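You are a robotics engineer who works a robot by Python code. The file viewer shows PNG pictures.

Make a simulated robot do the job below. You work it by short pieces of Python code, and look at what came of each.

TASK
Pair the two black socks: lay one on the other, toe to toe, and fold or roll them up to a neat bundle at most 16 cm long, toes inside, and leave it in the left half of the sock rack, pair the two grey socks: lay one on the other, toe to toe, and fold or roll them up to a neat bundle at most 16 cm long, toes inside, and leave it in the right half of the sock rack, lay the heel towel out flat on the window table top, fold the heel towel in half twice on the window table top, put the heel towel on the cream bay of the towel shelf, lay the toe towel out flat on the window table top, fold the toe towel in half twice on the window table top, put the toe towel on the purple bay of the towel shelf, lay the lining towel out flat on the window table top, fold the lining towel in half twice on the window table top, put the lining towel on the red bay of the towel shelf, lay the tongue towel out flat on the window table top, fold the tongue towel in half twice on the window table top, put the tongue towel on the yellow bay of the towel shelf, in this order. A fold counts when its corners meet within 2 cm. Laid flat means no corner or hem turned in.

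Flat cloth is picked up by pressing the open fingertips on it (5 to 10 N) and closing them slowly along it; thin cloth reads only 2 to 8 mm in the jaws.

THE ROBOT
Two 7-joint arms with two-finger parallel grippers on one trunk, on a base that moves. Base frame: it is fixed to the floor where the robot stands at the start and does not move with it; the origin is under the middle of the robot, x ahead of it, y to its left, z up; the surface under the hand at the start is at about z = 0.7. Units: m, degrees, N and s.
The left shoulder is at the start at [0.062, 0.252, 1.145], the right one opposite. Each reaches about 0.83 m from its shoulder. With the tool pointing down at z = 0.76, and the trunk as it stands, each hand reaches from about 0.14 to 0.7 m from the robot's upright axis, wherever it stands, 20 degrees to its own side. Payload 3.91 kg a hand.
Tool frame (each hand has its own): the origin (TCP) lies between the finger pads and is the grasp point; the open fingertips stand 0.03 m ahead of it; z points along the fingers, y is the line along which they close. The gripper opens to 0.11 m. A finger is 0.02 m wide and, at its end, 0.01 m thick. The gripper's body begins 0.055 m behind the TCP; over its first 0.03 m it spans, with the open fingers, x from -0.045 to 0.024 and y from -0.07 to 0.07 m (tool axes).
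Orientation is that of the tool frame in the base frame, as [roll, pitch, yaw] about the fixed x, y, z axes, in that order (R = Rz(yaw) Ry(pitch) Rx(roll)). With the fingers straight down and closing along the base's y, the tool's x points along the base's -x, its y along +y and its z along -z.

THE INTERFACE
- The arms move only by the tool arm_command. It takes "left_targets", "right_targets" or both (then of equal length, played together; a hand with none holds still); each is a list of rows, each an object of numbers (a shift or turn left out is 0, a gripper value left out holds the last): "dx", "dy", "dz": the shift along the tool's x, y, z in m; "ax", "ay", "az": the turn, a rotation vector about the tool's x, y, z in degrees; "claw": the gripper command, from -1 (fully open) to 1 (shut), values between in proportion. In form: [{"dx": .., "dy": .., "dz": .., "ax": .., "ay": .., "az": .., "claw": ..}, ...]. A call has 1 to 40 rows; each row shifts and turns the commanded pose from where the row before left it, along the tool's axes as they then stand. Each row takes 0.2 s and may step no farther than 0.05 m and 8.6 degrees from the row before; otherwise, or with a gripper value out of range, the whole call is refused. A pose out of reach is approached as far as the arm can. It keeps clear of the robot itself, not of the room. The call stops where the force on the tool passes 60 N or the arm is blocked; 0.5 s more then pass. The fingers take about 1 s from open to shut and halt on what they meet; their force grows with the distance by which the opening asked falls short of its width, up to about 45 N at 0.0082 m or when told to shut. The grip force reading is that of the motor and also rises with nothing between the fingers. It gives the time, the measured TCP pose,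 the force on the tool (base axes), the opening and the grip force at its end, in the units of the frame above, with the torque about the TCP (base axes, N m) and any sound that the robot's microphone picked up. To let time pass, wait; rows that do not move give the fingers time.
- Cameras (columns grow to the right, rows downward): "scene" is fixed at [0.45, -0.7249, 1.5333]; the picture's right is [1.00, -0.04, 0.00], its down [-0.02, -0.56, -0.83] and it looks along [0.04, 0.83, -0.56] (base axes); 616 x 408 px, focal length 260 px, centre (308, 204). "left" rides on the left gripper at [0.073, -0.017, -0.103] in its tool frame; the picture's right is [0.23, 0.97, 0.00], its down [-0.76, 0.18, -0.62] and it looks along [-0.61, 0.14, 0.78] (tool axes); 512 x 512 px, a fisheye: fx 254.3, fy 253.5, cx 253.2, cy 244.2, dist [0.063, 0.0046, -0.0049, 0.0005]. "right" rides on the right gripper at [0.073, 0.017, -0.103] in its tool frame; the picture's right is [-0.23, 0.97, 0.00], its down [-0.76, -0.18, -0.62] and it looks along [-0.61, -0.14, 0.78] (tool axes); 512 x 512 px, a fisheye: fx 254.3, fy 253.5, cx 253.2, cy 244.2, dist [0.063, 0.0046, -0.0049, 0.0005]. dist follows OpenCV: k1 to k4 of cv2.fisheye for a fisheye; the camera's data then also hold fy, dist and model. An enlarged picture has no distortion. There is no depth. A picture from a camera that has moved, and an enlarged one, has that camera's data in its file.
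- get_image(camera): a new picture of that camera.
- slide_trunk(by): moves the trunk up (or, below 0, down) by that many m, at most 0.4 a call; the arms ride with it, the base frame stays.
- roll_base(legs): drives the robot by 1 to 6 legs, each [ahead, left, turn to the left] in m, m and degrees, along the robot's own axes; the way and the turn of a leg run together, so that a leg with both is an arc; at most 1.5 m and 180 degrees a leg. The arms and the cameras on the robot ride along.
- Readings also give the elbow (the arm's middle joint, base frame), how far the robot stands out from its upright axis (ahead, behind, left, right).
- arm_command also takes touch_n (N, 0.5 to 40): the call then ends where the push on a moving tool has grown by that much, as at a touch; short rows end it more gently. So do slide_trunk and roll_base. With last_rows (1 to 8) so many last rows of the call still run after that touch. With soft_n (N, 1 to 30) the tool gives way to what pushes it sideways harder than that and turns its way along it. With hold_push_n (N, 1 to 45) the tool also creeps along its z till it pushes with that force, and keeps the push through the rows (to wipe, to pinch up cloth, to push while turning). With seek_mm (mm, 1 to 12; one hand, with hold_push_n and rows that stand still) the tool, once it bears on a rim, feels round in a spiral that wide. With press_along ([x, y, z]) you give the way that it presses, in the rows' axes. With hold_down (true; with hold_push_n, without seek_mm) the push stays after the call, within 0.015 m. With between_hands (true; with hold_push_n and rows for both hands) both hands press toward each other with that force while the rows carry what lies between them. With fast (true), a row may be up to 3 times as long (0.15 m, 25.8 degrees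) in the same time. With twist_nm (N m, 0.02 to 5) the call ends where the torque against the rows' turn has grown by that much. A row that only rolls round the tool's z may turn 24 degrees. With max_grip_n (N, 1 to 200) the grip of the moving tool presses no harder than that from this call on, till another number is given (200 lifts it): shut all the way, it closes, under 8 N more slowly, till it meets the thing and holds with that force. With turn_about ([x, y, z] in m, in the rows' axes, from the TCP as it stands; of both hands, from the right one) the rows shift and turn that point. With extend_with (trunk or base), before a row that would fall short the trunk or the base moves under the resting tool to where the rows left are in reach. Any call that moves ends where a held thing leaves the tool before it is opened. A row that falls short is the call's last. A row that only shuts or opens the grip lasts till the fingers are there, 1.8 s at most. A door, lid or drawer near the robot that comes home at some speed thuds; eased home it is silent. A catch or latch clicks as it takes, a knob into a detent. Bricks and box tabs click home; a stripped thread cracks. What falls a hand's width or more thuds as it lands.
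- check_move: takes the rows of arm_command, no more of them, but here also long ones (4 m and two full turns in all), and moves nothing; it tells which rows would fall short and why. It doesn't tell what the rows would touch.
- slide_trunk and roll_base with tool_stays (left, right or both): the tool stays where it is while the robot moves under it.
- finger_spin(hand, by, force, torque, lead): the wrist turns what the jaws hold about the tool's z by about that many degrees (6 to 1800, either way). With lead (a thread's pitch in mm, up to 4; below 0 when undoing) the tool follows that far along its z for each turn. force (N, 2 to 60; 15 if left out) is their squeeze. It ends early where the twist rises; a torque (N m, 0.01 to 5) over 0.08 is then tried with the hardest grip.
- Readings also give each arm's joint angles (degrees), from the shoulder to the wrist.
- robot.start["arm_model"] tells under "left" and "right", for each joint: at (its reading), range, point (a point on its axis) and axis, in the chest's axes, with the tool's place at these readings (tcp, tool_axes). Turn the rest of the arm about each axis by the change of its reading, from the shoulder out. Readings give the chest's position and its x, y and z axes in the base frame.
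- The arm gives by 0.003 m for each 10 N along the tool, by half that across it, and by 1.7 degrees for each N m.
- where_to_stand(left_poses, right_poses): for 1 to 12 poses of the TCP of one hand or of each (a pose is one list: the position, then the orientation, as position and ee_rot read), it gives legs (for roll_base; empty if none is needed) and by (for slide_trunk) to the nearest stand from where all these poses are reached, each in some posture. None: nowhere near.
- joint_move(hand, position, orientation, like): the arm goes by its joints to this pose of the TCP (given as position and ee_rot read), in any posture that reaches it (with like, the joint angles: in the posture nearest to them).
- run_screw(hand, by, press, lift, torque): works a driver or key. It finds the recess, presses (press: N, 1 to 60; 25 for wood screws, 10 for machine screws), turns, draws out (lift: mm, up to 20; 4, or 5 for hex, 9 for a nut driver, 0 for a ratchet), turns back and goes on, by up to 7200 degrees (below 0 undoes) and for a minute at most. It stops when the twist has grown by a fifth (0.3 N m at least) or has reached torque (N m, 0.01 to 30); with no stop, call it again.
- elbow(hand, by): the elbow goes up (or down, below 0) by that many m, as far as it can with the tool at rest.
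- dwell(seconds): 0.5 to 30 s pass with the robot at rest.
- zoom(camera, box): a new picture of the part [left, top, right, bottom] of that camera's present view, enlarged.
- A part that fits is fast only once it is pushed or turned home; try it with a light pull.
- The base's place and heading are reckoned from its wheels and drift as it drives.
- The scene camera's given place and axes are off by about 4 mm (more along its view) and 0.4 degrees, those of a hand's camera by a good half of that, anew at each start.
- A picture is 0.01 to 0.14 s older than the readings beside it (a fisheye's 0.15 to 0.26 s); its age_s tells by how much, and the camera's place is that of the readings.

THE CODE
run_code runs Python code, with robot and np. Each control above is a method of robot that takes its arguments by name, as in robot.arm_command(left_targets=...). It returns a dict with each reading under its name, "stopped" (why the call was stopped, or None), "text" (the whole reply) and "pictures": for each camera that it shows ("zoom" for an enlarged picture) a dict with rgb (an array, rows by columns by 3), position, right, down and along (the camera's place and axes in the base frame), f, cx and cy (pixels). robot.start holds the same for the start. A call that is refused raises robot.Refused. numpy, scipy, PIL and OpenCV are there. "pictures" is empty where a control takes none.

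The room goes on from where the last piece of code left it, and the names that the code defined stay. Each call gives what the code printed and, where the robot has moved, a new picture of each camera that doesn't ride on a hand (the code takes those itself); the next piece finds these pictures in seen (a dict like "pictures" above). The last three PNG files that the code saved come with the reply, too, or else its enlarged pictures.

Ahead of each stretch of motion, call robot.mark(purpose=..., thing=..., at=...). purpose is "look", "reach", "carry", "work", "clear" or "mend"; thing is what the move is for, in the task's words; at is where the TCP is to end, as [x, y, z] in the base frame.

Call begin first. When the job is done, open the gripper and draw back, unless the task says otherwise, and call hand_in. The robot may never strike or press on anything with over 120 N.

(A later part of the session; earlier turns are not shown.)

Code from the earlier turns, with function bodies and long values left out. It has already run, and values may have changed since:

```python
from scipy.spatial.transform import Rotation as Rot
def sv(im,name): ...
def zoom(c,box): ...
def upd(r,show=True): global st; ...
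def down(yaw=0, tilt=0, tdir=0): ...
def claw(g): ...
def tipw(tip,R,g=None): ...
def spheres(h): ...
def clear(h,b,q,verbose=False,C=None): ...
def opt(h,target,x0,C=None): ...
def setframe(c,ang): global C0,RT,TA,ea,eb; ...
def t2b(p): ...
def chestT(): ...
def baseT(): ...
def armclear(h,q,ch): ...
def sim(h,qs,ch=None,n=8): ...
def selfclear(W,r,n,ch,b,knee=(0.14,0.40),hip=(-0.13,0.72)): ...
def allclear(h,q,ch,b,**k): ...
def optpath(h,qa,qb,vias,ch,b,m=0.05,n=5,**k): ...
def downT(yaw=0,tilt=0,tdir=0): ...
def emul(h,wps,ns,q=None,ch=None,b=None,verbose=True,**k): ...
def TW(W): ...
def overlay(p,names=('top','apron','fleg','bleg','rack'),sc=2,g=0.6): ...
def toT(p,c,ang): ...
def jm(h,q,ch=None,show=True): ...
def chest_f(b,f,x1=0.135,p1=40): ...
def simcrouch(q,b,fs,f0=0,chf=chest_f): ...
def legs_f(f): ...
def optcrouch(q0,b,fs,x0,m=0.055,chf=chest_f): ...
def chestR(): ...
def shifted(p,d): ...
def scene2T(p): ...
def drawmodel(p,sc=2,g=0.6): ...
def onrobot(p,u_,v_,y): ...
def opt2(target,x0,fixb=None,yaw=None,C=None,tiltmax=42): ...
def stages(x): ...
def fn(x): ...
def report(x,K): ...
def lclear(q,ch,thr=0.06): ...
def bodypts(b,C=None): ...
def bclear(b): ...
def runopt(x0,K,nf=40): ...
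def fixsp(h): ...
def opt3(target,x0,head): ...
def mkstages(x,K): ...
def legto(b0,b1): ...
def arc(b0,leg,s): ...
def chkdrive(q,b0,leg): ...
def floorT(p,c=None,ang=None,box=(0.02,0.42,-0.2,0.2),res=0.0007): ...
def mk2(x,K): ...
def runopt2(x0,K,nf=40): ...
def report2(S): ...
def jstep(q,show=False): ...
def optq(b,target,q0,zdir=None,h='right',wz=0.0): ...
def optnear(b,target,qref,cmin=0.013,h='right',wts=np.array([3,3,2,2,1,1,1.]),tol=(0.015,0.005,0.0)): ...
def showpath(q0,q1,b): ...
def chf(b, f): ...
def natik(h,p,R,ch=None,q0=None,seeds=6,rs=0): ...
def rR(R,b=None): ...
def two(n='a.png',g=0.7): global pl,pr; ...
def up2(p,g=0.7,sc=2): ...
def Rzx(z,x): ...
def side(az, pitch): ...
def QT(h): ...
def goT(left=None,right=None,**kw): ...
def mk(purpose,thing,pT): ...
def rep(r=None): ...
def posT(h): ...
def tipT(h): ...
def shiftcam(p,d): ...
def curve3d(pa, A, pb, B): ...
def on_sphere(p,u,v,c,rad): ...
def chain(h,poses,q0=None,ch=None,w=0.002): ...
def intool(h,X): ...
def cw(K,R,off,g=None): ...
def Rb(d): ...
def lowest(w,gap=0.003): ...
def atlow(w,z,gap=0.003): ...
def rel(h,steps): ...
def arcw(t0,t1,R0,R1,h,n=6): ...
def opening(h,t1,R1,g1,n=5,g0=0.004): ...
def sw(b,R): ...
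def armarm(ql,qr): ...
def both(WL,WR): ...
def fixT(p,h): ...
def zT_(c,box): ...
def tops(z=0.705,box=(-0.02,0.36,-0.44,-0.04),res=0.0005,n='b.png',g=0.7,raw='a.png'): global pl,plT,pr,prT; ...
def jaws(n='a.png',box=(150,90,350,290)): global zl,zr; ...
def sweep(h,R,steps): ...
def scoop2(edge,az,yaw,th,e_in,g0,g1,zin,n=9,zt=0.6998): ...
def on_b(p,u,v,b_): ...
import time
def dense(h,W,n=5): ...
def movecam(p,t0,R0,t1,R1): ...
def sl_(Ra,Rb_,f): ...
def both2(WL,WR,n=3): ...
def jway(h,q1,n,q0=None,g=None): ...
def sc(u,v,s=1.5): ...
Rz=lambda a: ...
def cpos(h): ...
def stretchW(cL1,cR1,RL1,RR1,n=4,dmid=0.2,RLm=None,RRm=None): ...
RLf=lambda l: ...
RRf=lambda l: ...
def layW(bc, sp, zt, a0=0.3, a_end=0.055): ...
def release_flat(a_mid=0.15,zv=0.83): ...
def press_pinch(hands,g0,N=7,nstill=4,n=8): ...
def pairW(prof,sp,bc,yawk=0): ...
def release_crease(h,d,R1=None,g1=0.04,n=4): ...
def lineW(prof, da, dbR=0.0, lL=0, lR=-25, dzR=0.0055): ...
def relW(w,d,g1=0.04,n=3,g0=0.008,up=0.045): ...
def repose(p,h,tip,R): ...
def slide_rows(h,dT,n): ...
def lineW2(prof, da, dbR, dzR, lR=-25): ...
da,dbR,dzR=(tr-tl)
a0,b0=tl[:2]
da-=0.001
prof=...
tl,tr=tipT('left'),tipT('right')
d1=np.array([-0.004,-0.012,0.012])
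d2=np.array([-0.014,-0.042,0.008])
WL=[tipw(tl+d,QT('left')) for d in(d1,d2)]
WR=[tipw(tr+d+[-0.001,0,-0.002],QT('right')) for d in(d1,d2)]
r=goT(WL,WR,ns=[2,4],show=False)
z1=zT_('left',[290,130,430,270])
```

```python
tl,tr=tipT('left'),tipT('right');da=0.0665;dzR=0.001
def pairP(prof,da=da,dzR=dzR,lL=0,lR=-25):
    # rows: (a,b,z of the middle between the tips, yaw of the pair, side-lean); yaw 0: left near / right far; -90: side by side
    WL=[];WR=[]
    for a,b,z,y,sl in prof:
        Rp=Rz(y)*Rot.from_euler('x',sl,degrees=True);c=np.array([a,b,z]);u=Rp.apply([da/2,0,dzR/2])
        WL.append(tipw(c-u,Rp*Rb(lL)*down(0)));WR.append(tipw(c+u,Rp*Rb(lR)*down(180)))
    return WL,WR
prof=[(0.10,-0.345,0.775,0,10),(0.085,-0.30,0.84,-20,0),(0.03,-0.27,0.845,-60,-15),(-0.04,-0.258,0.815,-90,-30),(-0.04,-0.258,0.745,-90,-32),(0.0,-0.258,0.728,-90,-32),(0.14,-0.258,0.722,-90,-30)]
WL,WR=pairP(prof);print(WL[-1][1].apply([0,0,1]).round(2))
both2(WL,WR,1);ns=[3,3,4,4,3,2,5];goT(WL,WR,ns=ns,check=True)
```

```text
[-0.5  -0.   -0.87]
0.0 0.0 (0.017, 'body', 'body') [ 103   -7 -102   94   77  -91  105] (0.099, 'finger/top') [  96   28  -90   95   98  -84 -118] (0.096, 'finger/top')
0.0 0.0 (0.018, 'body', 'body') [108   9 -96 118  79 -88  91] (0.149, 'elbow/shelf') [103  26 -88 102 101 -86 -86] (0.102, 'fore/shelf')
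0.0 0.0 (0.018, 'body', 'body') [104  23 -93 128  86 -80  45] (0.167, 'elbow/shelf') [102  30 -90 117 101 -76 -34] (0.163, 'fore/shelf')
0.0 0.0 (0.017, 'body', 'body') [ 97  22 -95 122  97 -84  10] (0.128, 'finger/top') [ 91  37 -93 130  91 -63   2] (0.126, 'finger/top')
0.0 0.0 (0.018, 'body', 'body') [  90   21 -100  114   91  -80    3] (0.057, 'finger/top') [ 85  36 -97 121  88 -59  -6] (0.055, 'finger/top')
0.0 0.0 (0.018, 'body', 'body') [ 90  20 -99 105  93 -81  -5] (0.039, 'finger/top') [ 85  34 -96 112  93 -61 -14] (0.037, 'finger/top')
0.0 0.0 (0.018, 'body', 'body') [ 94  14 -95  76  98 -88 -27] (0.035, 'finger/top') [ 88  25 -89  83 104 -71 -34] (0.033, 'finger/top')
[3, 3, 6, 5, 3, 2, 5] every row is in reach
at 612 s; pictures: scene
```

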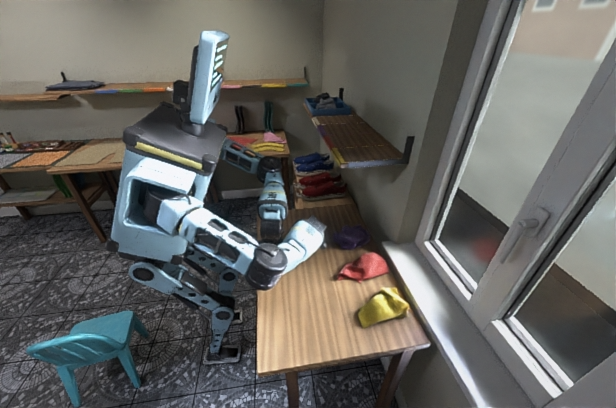

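```python
mk('mend','heel towel',WL[3][0])
r=goT(WL[:4],WR[:4],ns=ns[:4],show=False);rep(r)
time.sleep(2)
two('a.png')
zs=zoom('scene',[225,200,295,270]);zsT=scene2T(zs); sv(up2(zs,0.7,1.5),'c.png')
```

```text
t 615.6 stop None
  left tip [-0.04  -0.228  0.818] gap 0.0072 F [0.2, -1.3, -0.1] q [98.8, 21.0, -96.1, 121.3, 98.5, -82.2, 10.0] (0.131, 'finger/top')
  right tip [-0.041 -0.291  0.816] gap 0.0044 F [-0.2, 0.6, -0.2] q [93.0, 36.6, -94.8, 130.0, 91.8, -61.7, 2.5] (0.126, 'finger/top')
at 617 s; pictures: scene, a.png, c.png
```

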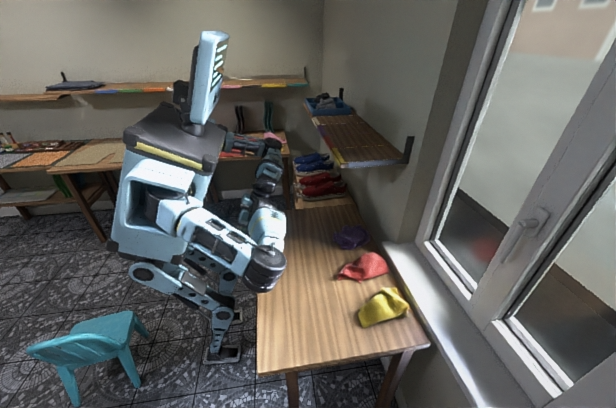

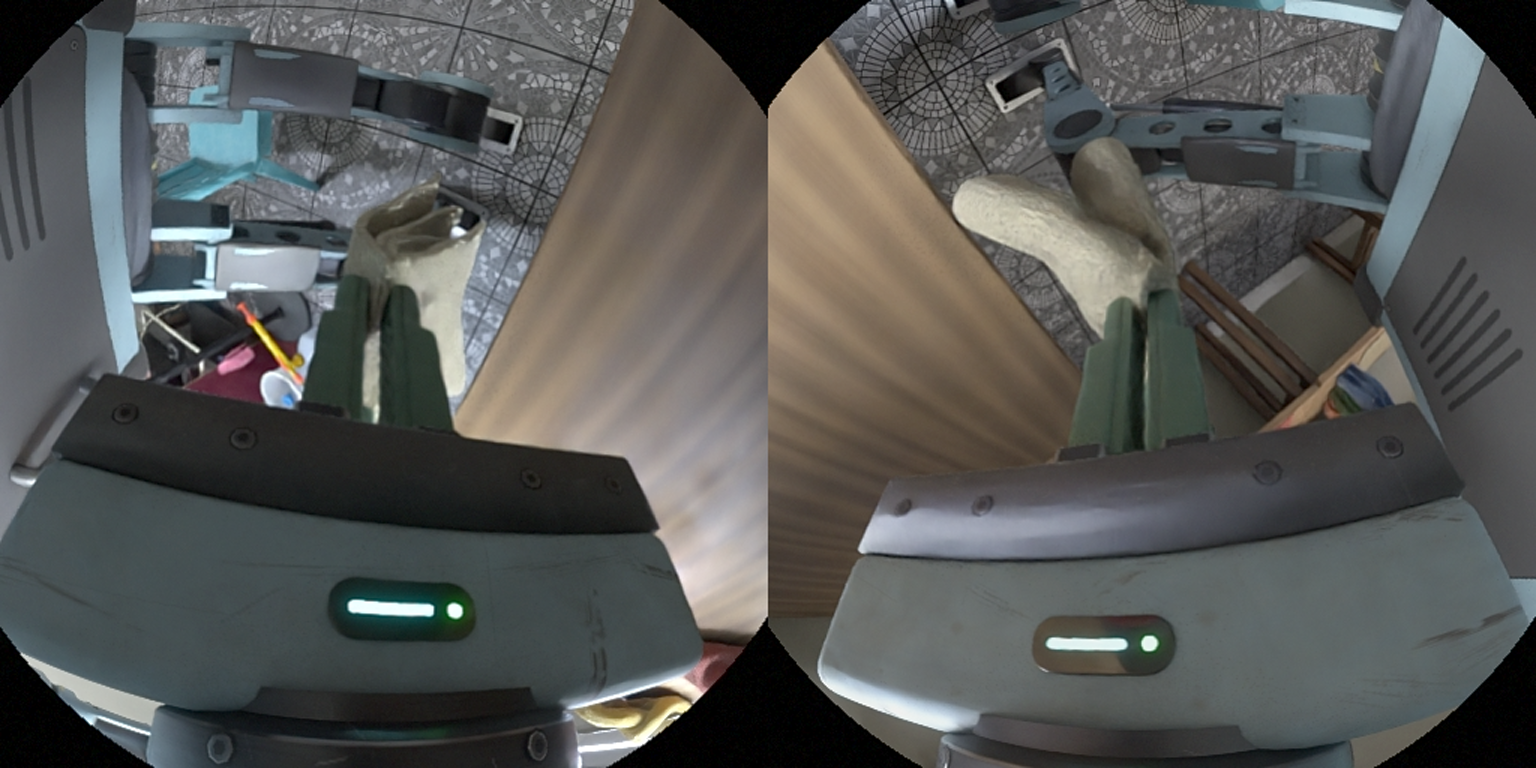

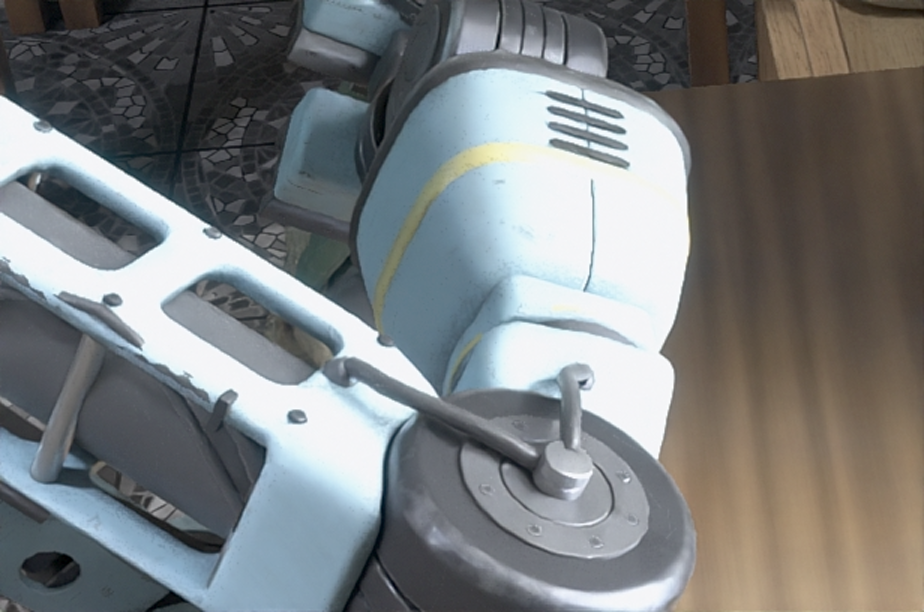

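```python
prof=[(-0.055,-0.258,0.79,-90,-32),(-0.045,-0.258,0.745,-90,-32),(0.0,-0.258,0.728,-90,-32),(0.14,-0.258,0.722,-90,-30)]
WL,WR=pairP(prof,da=0.064)
mk('mend','heel towel',WL[-1][0])
r=goT(WL,WR,ns=[2,2,2,6],show=False);rep(r)
tops(z=0.712,box=(-0.02,0.22,-0.38,-0.14),res=0.00035)
```

```text
t 620.1 stop None
  left tip [ 0.14  -0.222  0.721] gap 0.0072 F [-0.6, -1.3, 1.7] q [95.9, 13.4, -97.7, 75.7, 99.8, -86.4, -27.5] (0.034, 'finger/top')
  right tip [ 0.14  -0.287  0.722] gap 0.0044 F [-0.2, 1.8, 0.4] q [90.1, 24.2, -91.8, 82.8, 106.8, -68.9, -35.0] (0.033, 'finger/top')
at 620 s; pictures: scene, b.png, a.png
```

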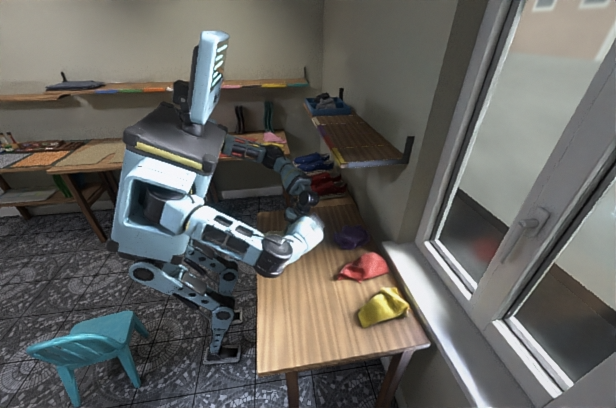

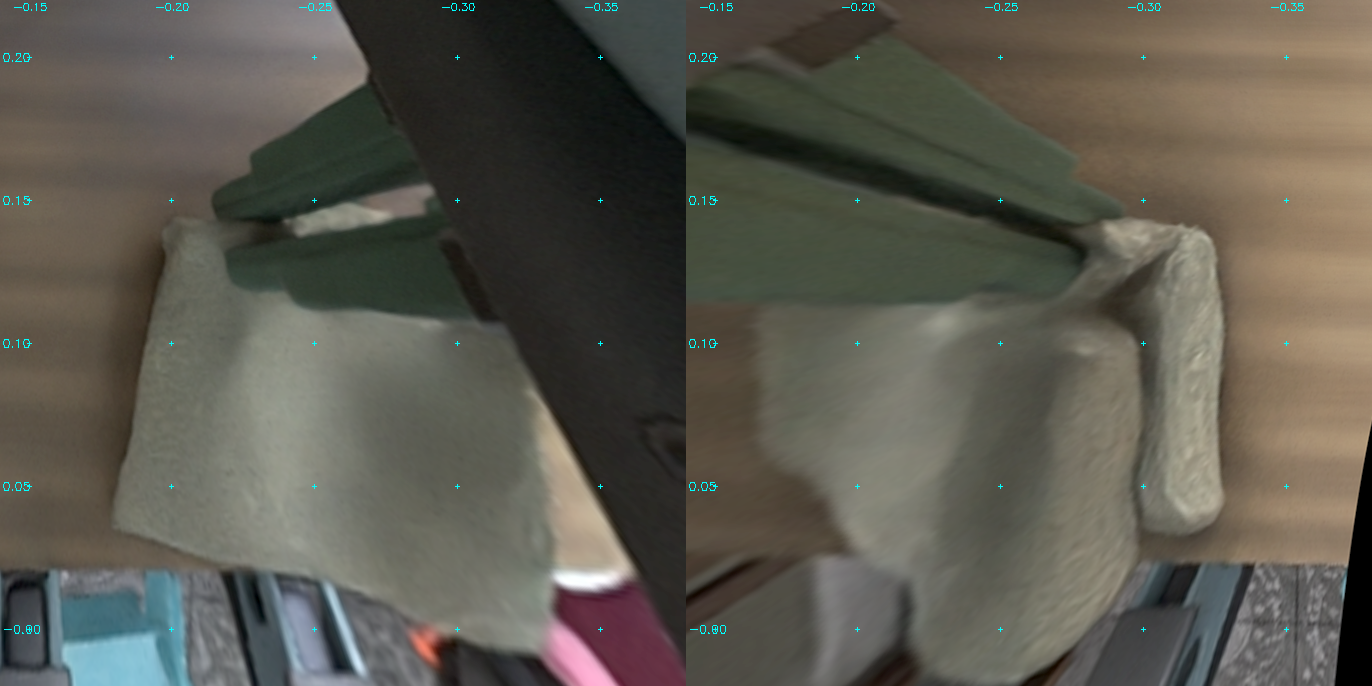

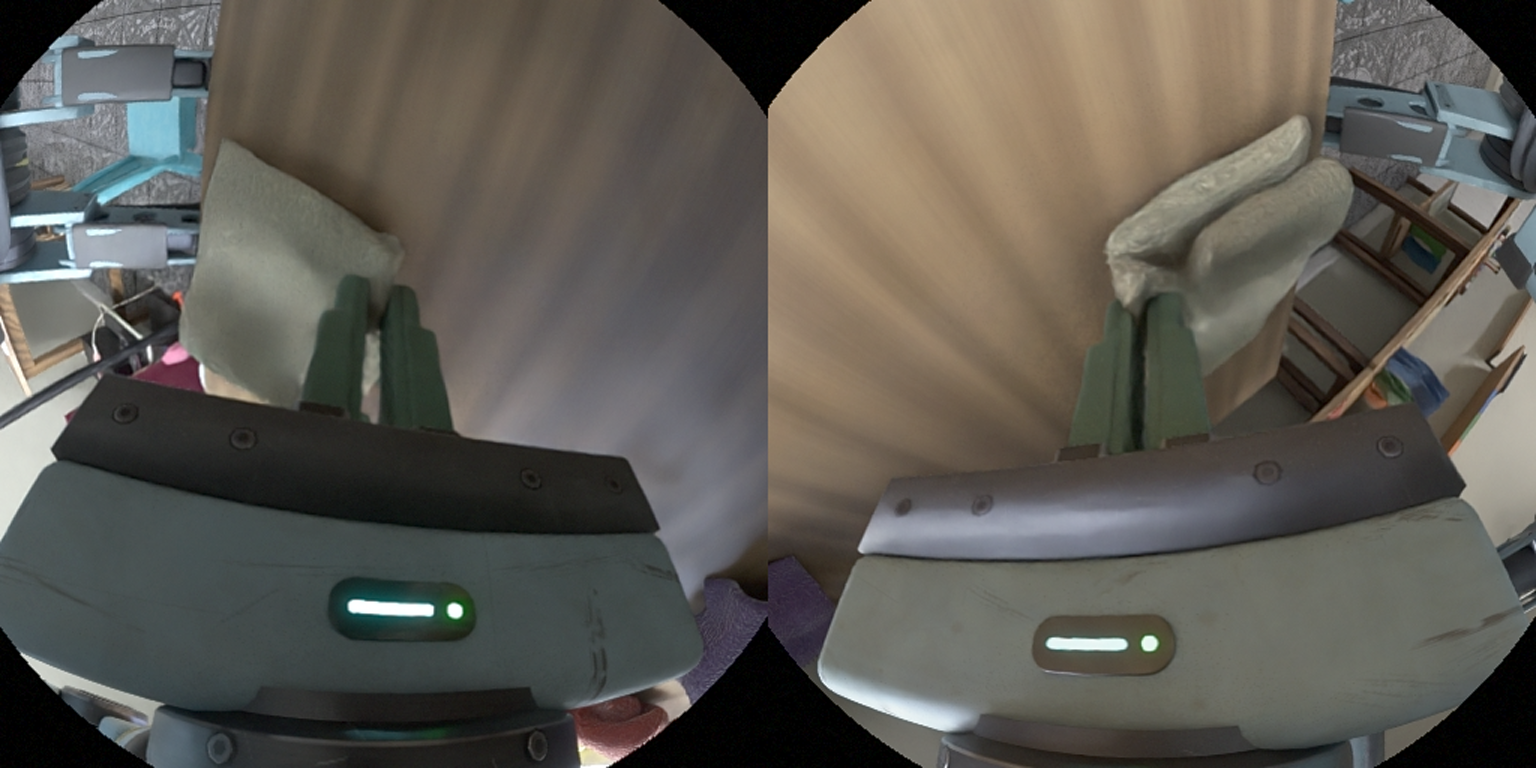

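```python
WL,WR=pairP([(0.175,-0.258,0.721,-90,-28)],da=0.064)
def relW(w,d,g1=0.04,n=3,g0=0.008,up=0.045,far=0.018):
    t=w[0]+w[1].apply([0,0,0.03]);d=np.array(d,float)
    return [tipw(t+(d*far+[0,0,0.008])*(i+1)/n,w[1],g0+(g1-g0)*(i+1)/n) for i in range(n)]+[tipw(t+d*(far+0.002)+[0,0,up],w[1])]
WL+=relW(WL[-1],(1,0,0),far=0.024);WR+=relW(WR[-1],(1,0,0),far=0.024)
WL+=[tipw((0.09,-0.16,0.775),down(-90,22,-90),0.04)];WR+=[tipw((0.13,-0.40,0.82),down(90,20,90),0.04)]
ns=[2,1,1,1,2,5]
mk('clear','heel towel',WL[-1][0])
r=goT(WL,WR,ns=ns,show=False);rep(r)
tops(z=0.71,box=(-0.02,0.22,-0.38,-0.14),res=0.00035)
z1=zT_('left',[130,80,330,280]);sv(up2(z1,0.7,sc=1.5),'c.png')
```

```text
t 623.1 stop None
  left tip [ 0.092 -0.159  0.775] gap 0.0394 F [1.0, 0.1, 0.5] q [95.4, 49.1, -96.7, 129.1, 66.5, -59.6, -7.2] (0.102, 'finger/top')
  right tip [ 0.131 -0.401  0.818] gap 0.0402 F [0.2, -0.7, -0.8] q [103.3, 51.5, -94.0, 124.7, 80.3, -64.0, -18.5] (0.146, 'finger/top')
at 623 s; pictures: scene, b.png, a.png, c.png
```

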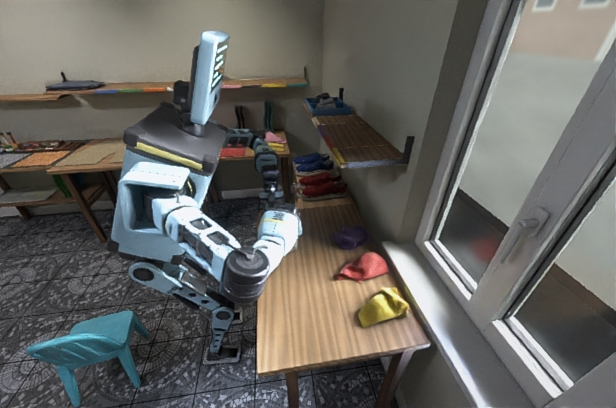

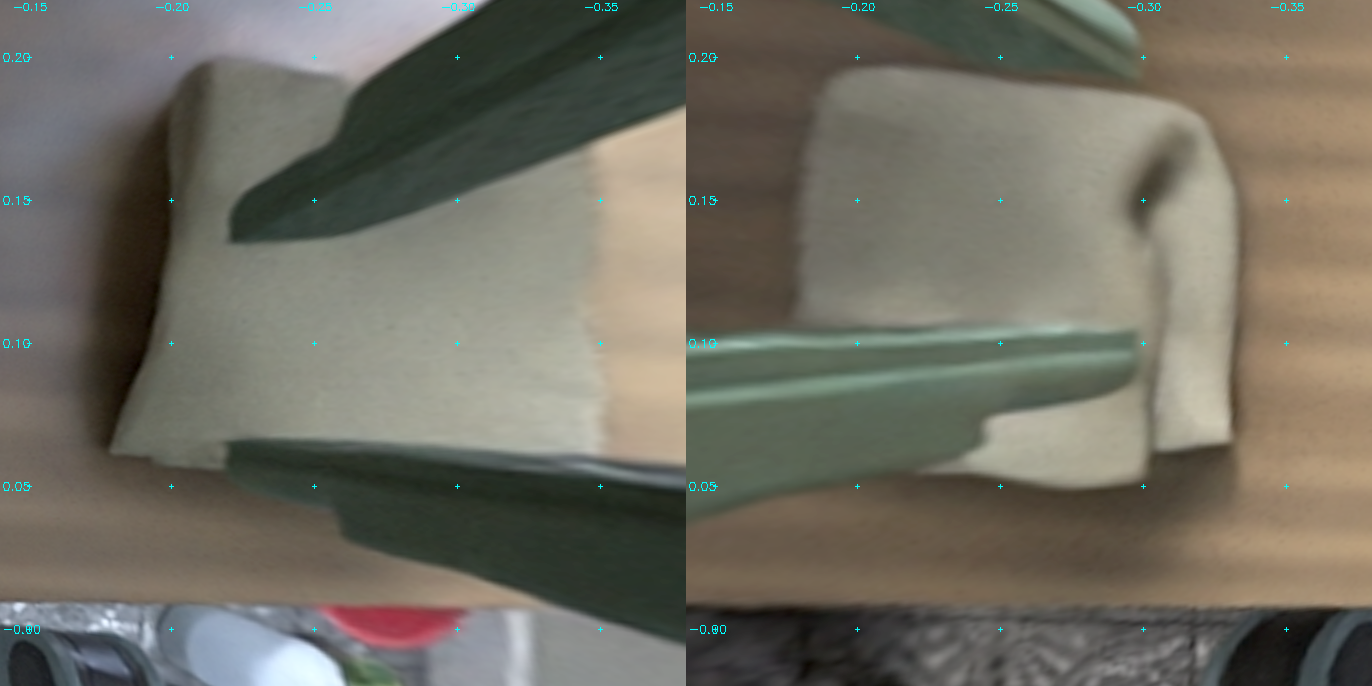

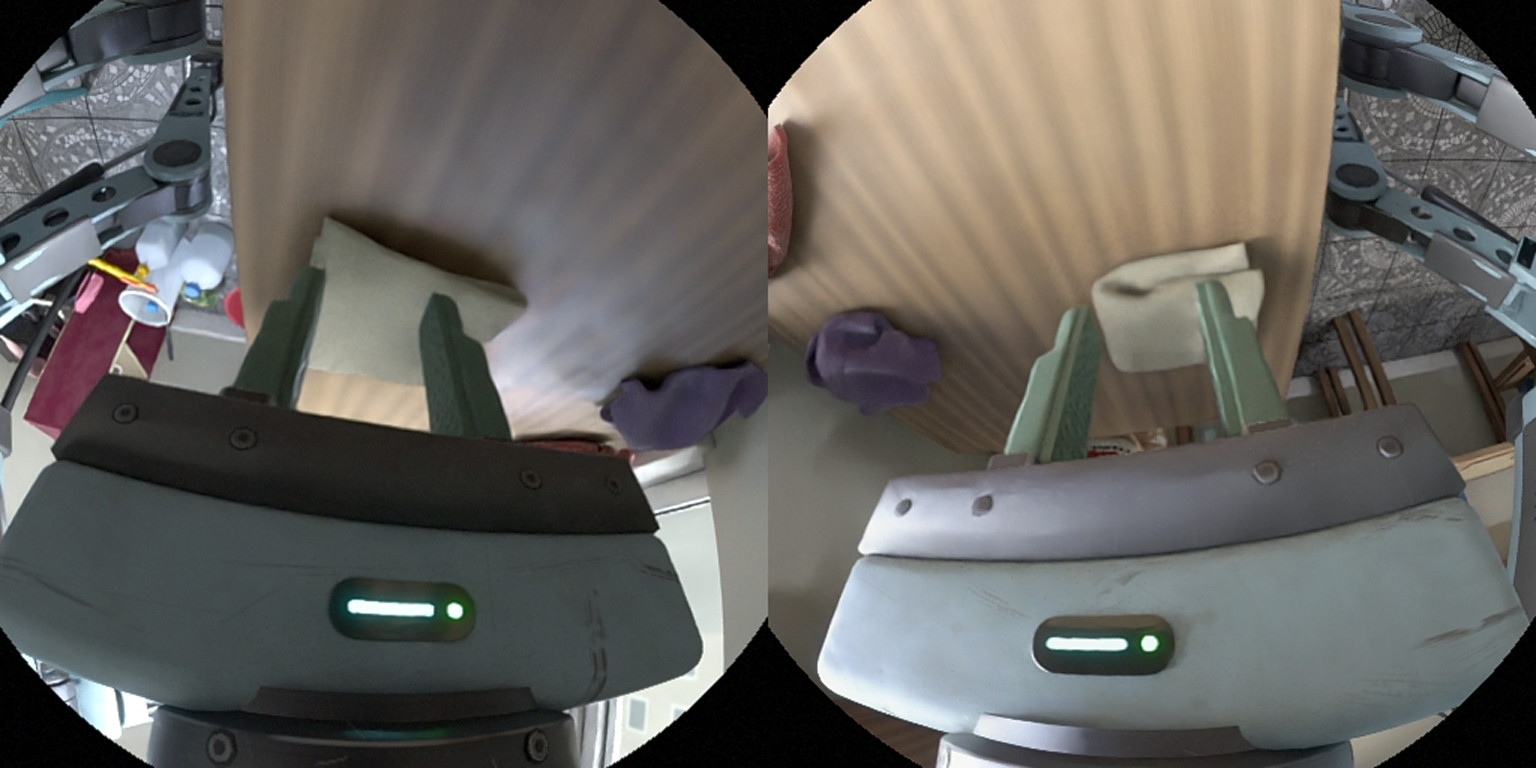

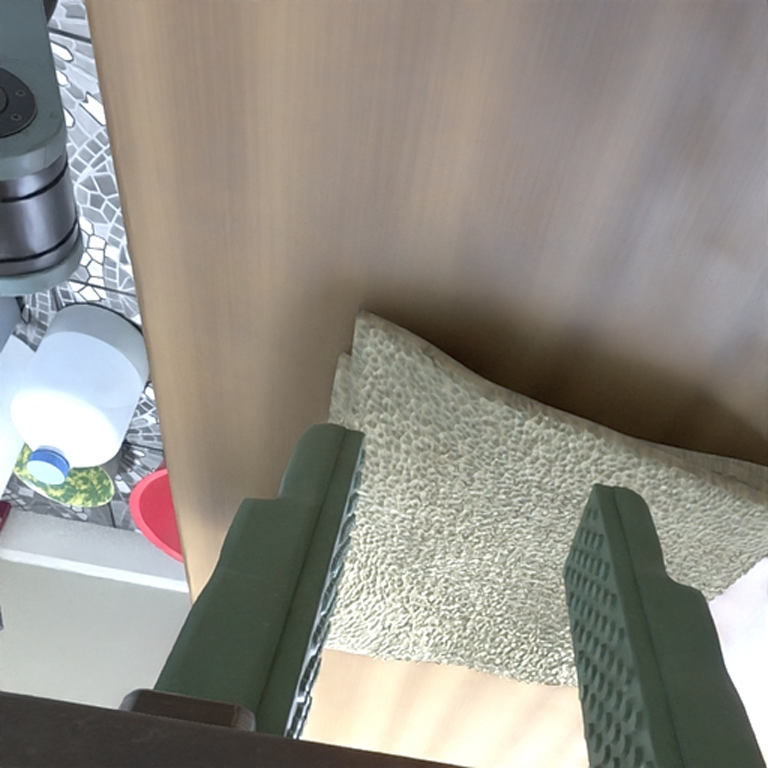

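```python
Rs=down(0,8,-90)
W=scoop2((0.0725,-0.184),-90,0,8,0.030,0.044,0.010,0.712,n=8,zt=0.705)
print(W[0][0]+W[0][1].apply([0,0,0.03]),W[-1][0]+W[-1][1].apply([0,0,0.03]))
pre=(W[0][0]+[0,0,0.022],Rs,0.044)
WR=[tipw((0.14,-0.43,0.86),down(85,28,85),0.04)]
mk('mend','heel towel',W[0][0])
r=goT([pre],WR,ns=[8],show=False);rep(r)
z1=zT_('left',[130,60,370,300]);sv(up2(z1,0.7,sc=1.5),'c.png')
tops(z=0.708,box=(-0.02,0.22,-0.38,-0.14),res=0.00035,raw=None)
```

```text
[ 0.0725     -0.1922141   0.70917519] [ 0.0725     -0.20904866  0.71130413]
t 625.8 stop None
  left tip [ 0.071 -0.195  0.732] gap 0.0435 F [-0.6, 1.2, -0.5] q [79.9, 33.1, -86.5, 123.5, 54.2, -84.4, 89.5] (0.058, 'finger/top')
  right tip [ 0.138 -0.432  0.862] gap 0.0402 F [-0.3, 0.3, -0.7] q [103.5, 62.3, -88.9, 126.7, 89.4, -59.1, -24.5] (0.186, 'finger/top')
at 626 s; pictures: scene, c.png, b.png
```

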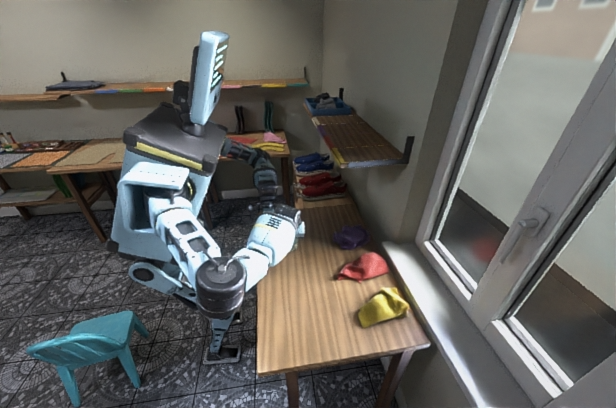

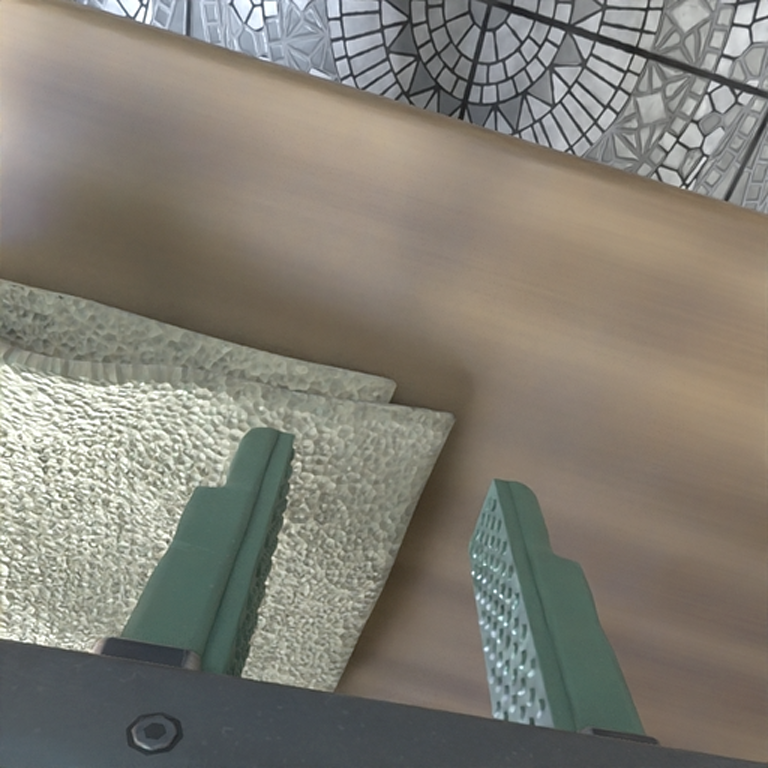

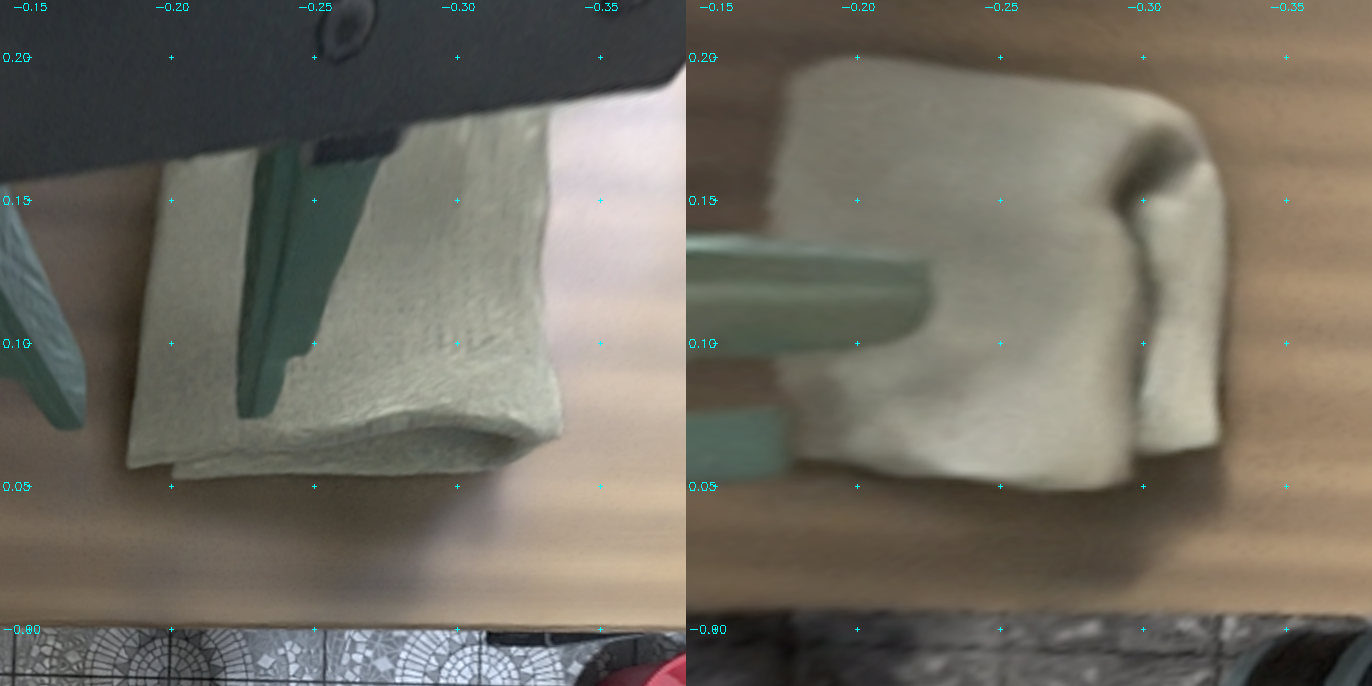

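```python
W=scoop2((0.069,-0.187),-90,0,12,0.028,0.040,0.010,0.7098,n=8,zt=0.7003)
mk('mend','heel towel',W[0][0])
r=goT([W[0]],None,ns=[3],show=False);rep(r)
r=goT(W[1:],None,ns=[1]*8,show=False);rep(r)
z1=zT_('left',[190,120,330,260]);sv(up2(z1,0.7,sc=1.5),'c.png')
```

```text
t 626.9 stop None
  left tip [ 0.07  -0.192  0.706] gap 0.0397 F [-0.2, 0.3, 2.1] q [76.3, 35.3, -86.9, 121.6, 51.5, -77.8, 86.4] (0.031, 'finger/top')
  right tip [ 0.138 -0.432  0.862] gap 0.0402 F [-0.1, -0.8, -0.5] q [103.5, 62.3, -88.9, 126.7, 89.5, -59.2, -24.5] (0.186, 'finger/top')
t 628.6 stop None
  left tip [ 0.067 -0.211  0.71 ] gap 0.0104 F [-0.1, 1.0, 1.0] q [77.1, 32.4, -87.6, 120.6, 51.3, -78.6, 88.4] (0.033, 'finger/top')
  right tip [ 0.138 -0.432  0.862] gap 0.0402 F [0.2, 0.2, -0.4] q [103.5, 62.3, -88.9, 126.7, 89.5, -59.2, -24.5] (0.186, 'finger/top')
at 629 s; pictures: scene, c.png
```

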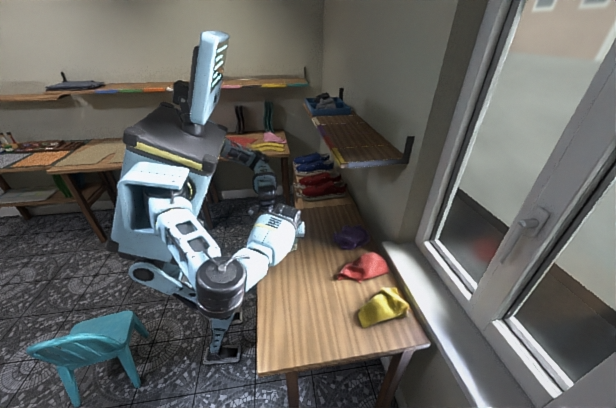

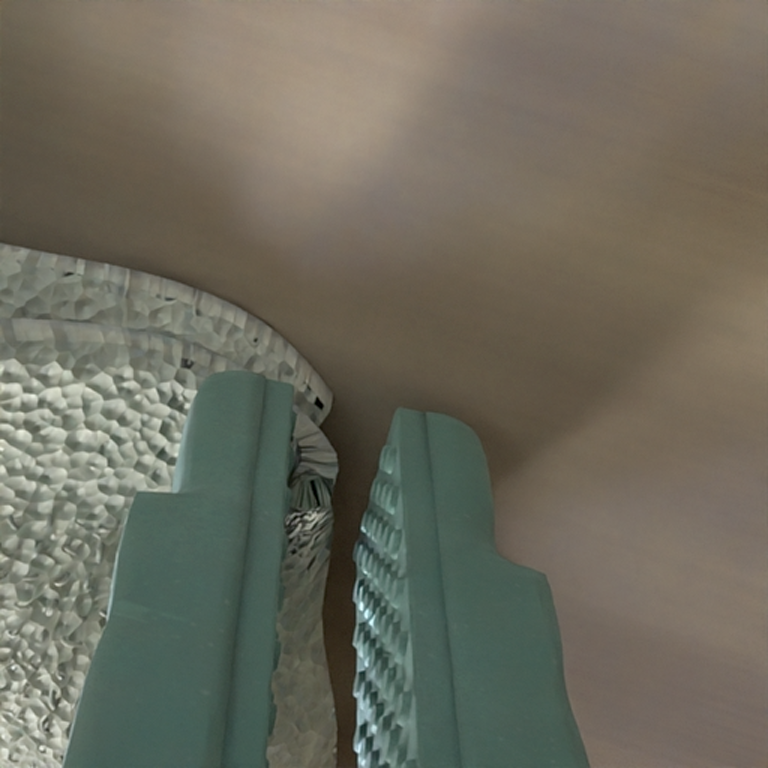

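```python
r=upd(robot.arm_command(left_targets=[dict(dy=-0.002,dz=-0.001,claw=claw(0.004)),dict(claw=1.0)]),False);rep(r)
z1=zT_('left',[190,120,330,260]);z2=zT_('right',[200,190,330,290]);sv(np.hstack([up2(z1,0.7,sc=1.5),up2(z2,0.7,sc=1.5)]),'c.png')
```

```text
t 633.9 stop None
  left tip [ 0.068 -0.213  0.71 ] gap 0.0044 F [0.4, -0.2, 0.4] q [77.2, 31.9, -87.4, 120.5, 51.5, -79.0, 88.6] (0.035, 'finger/top')
  right tip [ 0.138 -0.432  0.862] gap 0.0402 F [-0.3, 0.3, -0.8] q [103.5, 62.3, -88.9, 126.7, 89.5, -59.2, -24.5] (0.186, 'finger/top')
at 634 s; pictures: scene, c.png
```

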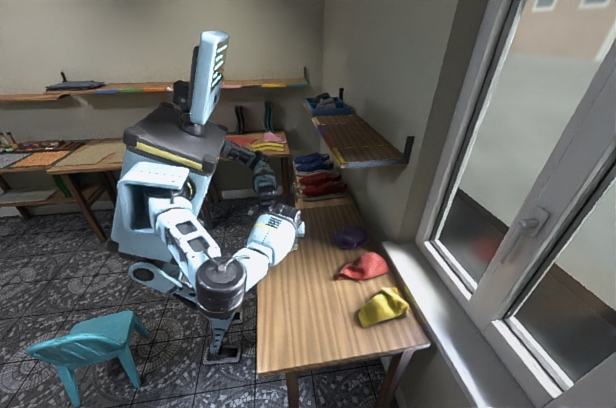

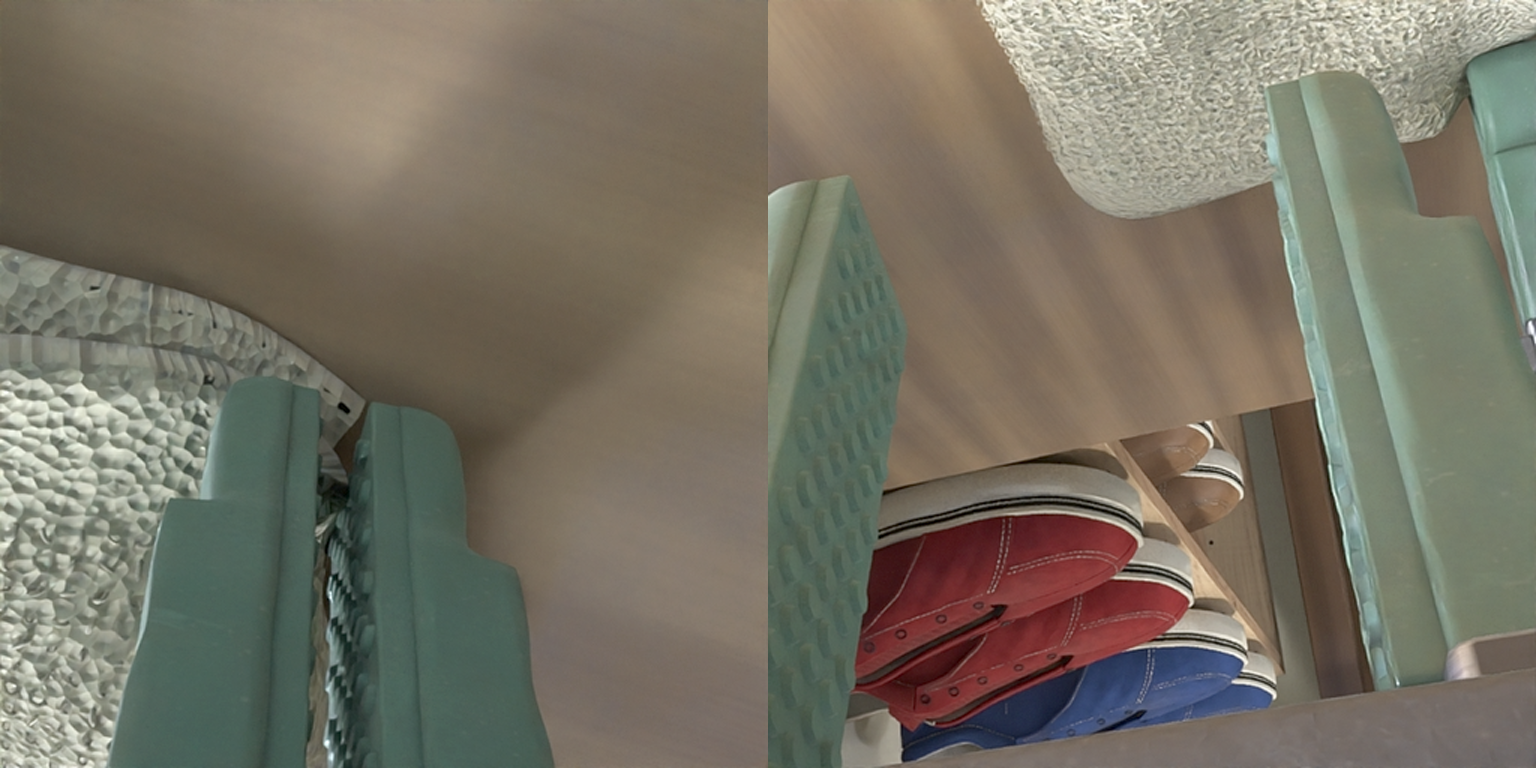

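```python
WL=[tipw((0.09,-0.21,0.80),down(0,8,-90)),tipw((0.16,-0.205,0.98),down(-5,8,-80)),tipw((0.21,-0.20,1.165),down(-15,8,-20))]
RR0=QT('right');RR1=side(58,20)
WR=[tipw((0.135,-0.42,0.875),sl_(RR0,side(75,0),0.35),0.036),tipw((0.125,-0.39,0.905),side(72,-5)),tipw((0.121,-0.366,0.933),RR1)]
both2(WL,WR,1);ns=[4,5,6];goT(WL,WR,ns=ns,check=True)
mk('mend','heel towel',WL[-1][0])
r=goT(WL,WR,ns=ns,show=False);rep(r)
time.sleep(2)
two('a.png')
zs=zoom('scene',[250,120,350,250]);zsT=scene2T(zs); sv(up2(zs,0.7,1.5),'b.png')
```

```text
0.0 0.0 (0.171, 'body', 'finger') [ 87  30 -81 125  64 -91  92] (0.126, 'finger/top') [ 93  71 -86 127 104 -37 -44] (0.185, 'cam/top')
0.0 0.0 (0.219, 'finger', 'finger') [ 106   26  -66  116   88 -104   83] (0.135, 'fore/shelf') [ 31  63 -33 126 140 -26 -90] (0.117, 'cam/top')
0.0 0.0 (0.33, 'finger', 'finger') [ 132   19  -64   92  100 -115   64] (0.149, 'finger/shelf') [  10   33  -17  125  145  -30 -114] (0.089, 'cam/top')
[4, 5, 6] every row is in reach
t 637.4 stop None
  left tip [ 0.209 -0.199  1.165] gap 0.0043 F [0.5, 0.2, -0.1] q [144.0, 22.4, -80.6, 92.4, 109.7, -102.9, 60.4] (0.149, 'finger/shelf')
  right tip [ 0.122 -0.365  0.932] gap 0.036 F [-0.1, 0.0, -0.6] q [11.7, 35.6, -19.4, 124.6, 150.5, -29.3, -118.8] (0.088, 'cam/top')
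at 641 s; pictures: scene, a.png, b.png
```

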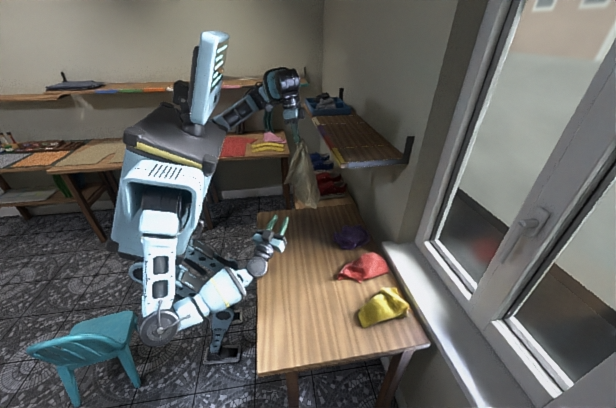

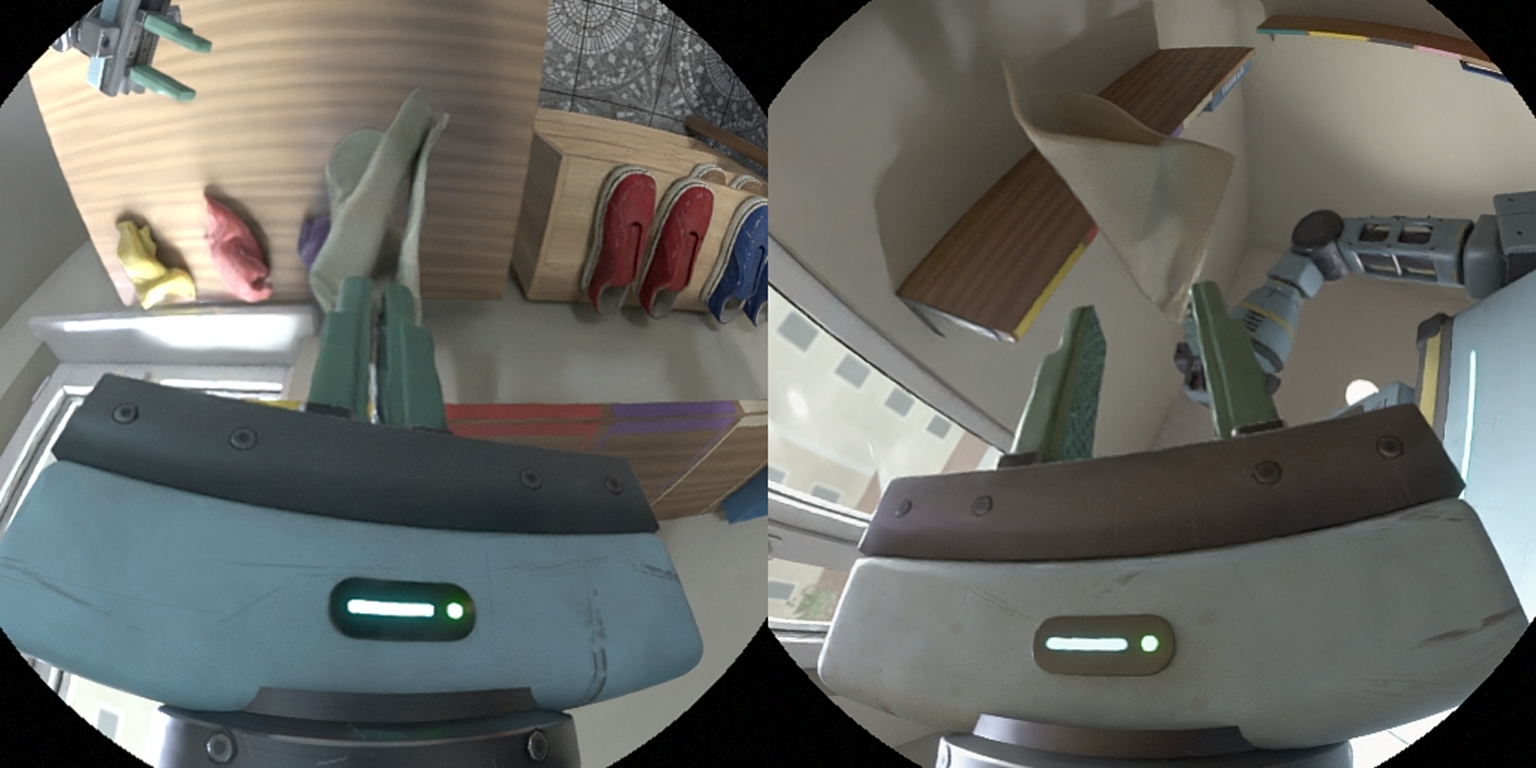

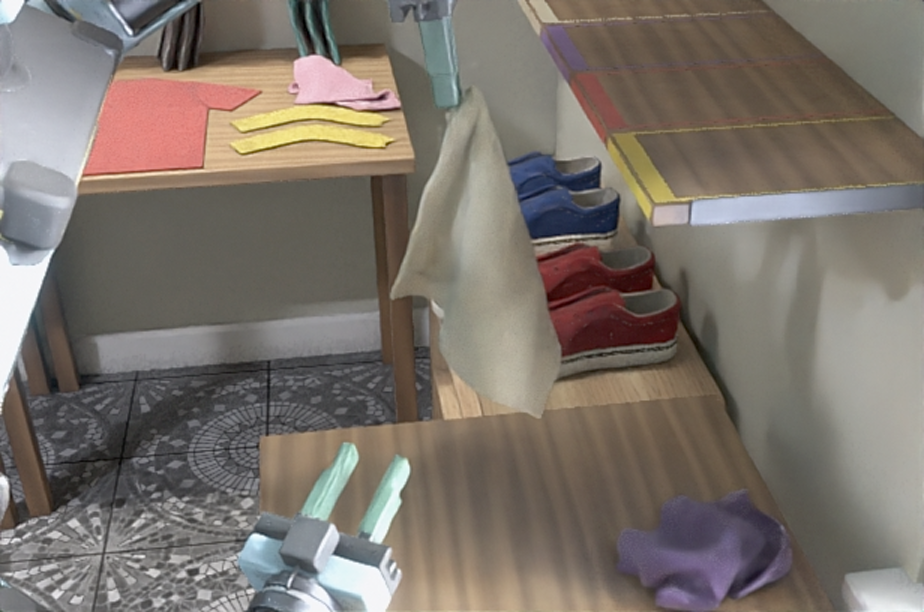

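```python
time.sleep(2)
zl=zT_('left',[180,40,350,230]);zr=zT_('right',[140,20,340,230]);sv(np.hstack([up2(zl,0.6,sc=1.5),up2(zr,0.6,sc=1.5)]),'a.png')
zs=zoom('scene',[285,130,310,155]); sv(up2(zs,0.7,1.5),'b.png')
z1=zT_('left',[215,170,285,240]);sv(up2(z1,0.6,sc=1.5),'c.png')
```

```text
at 642 s; pictures: a.png, b.png, c.png
```

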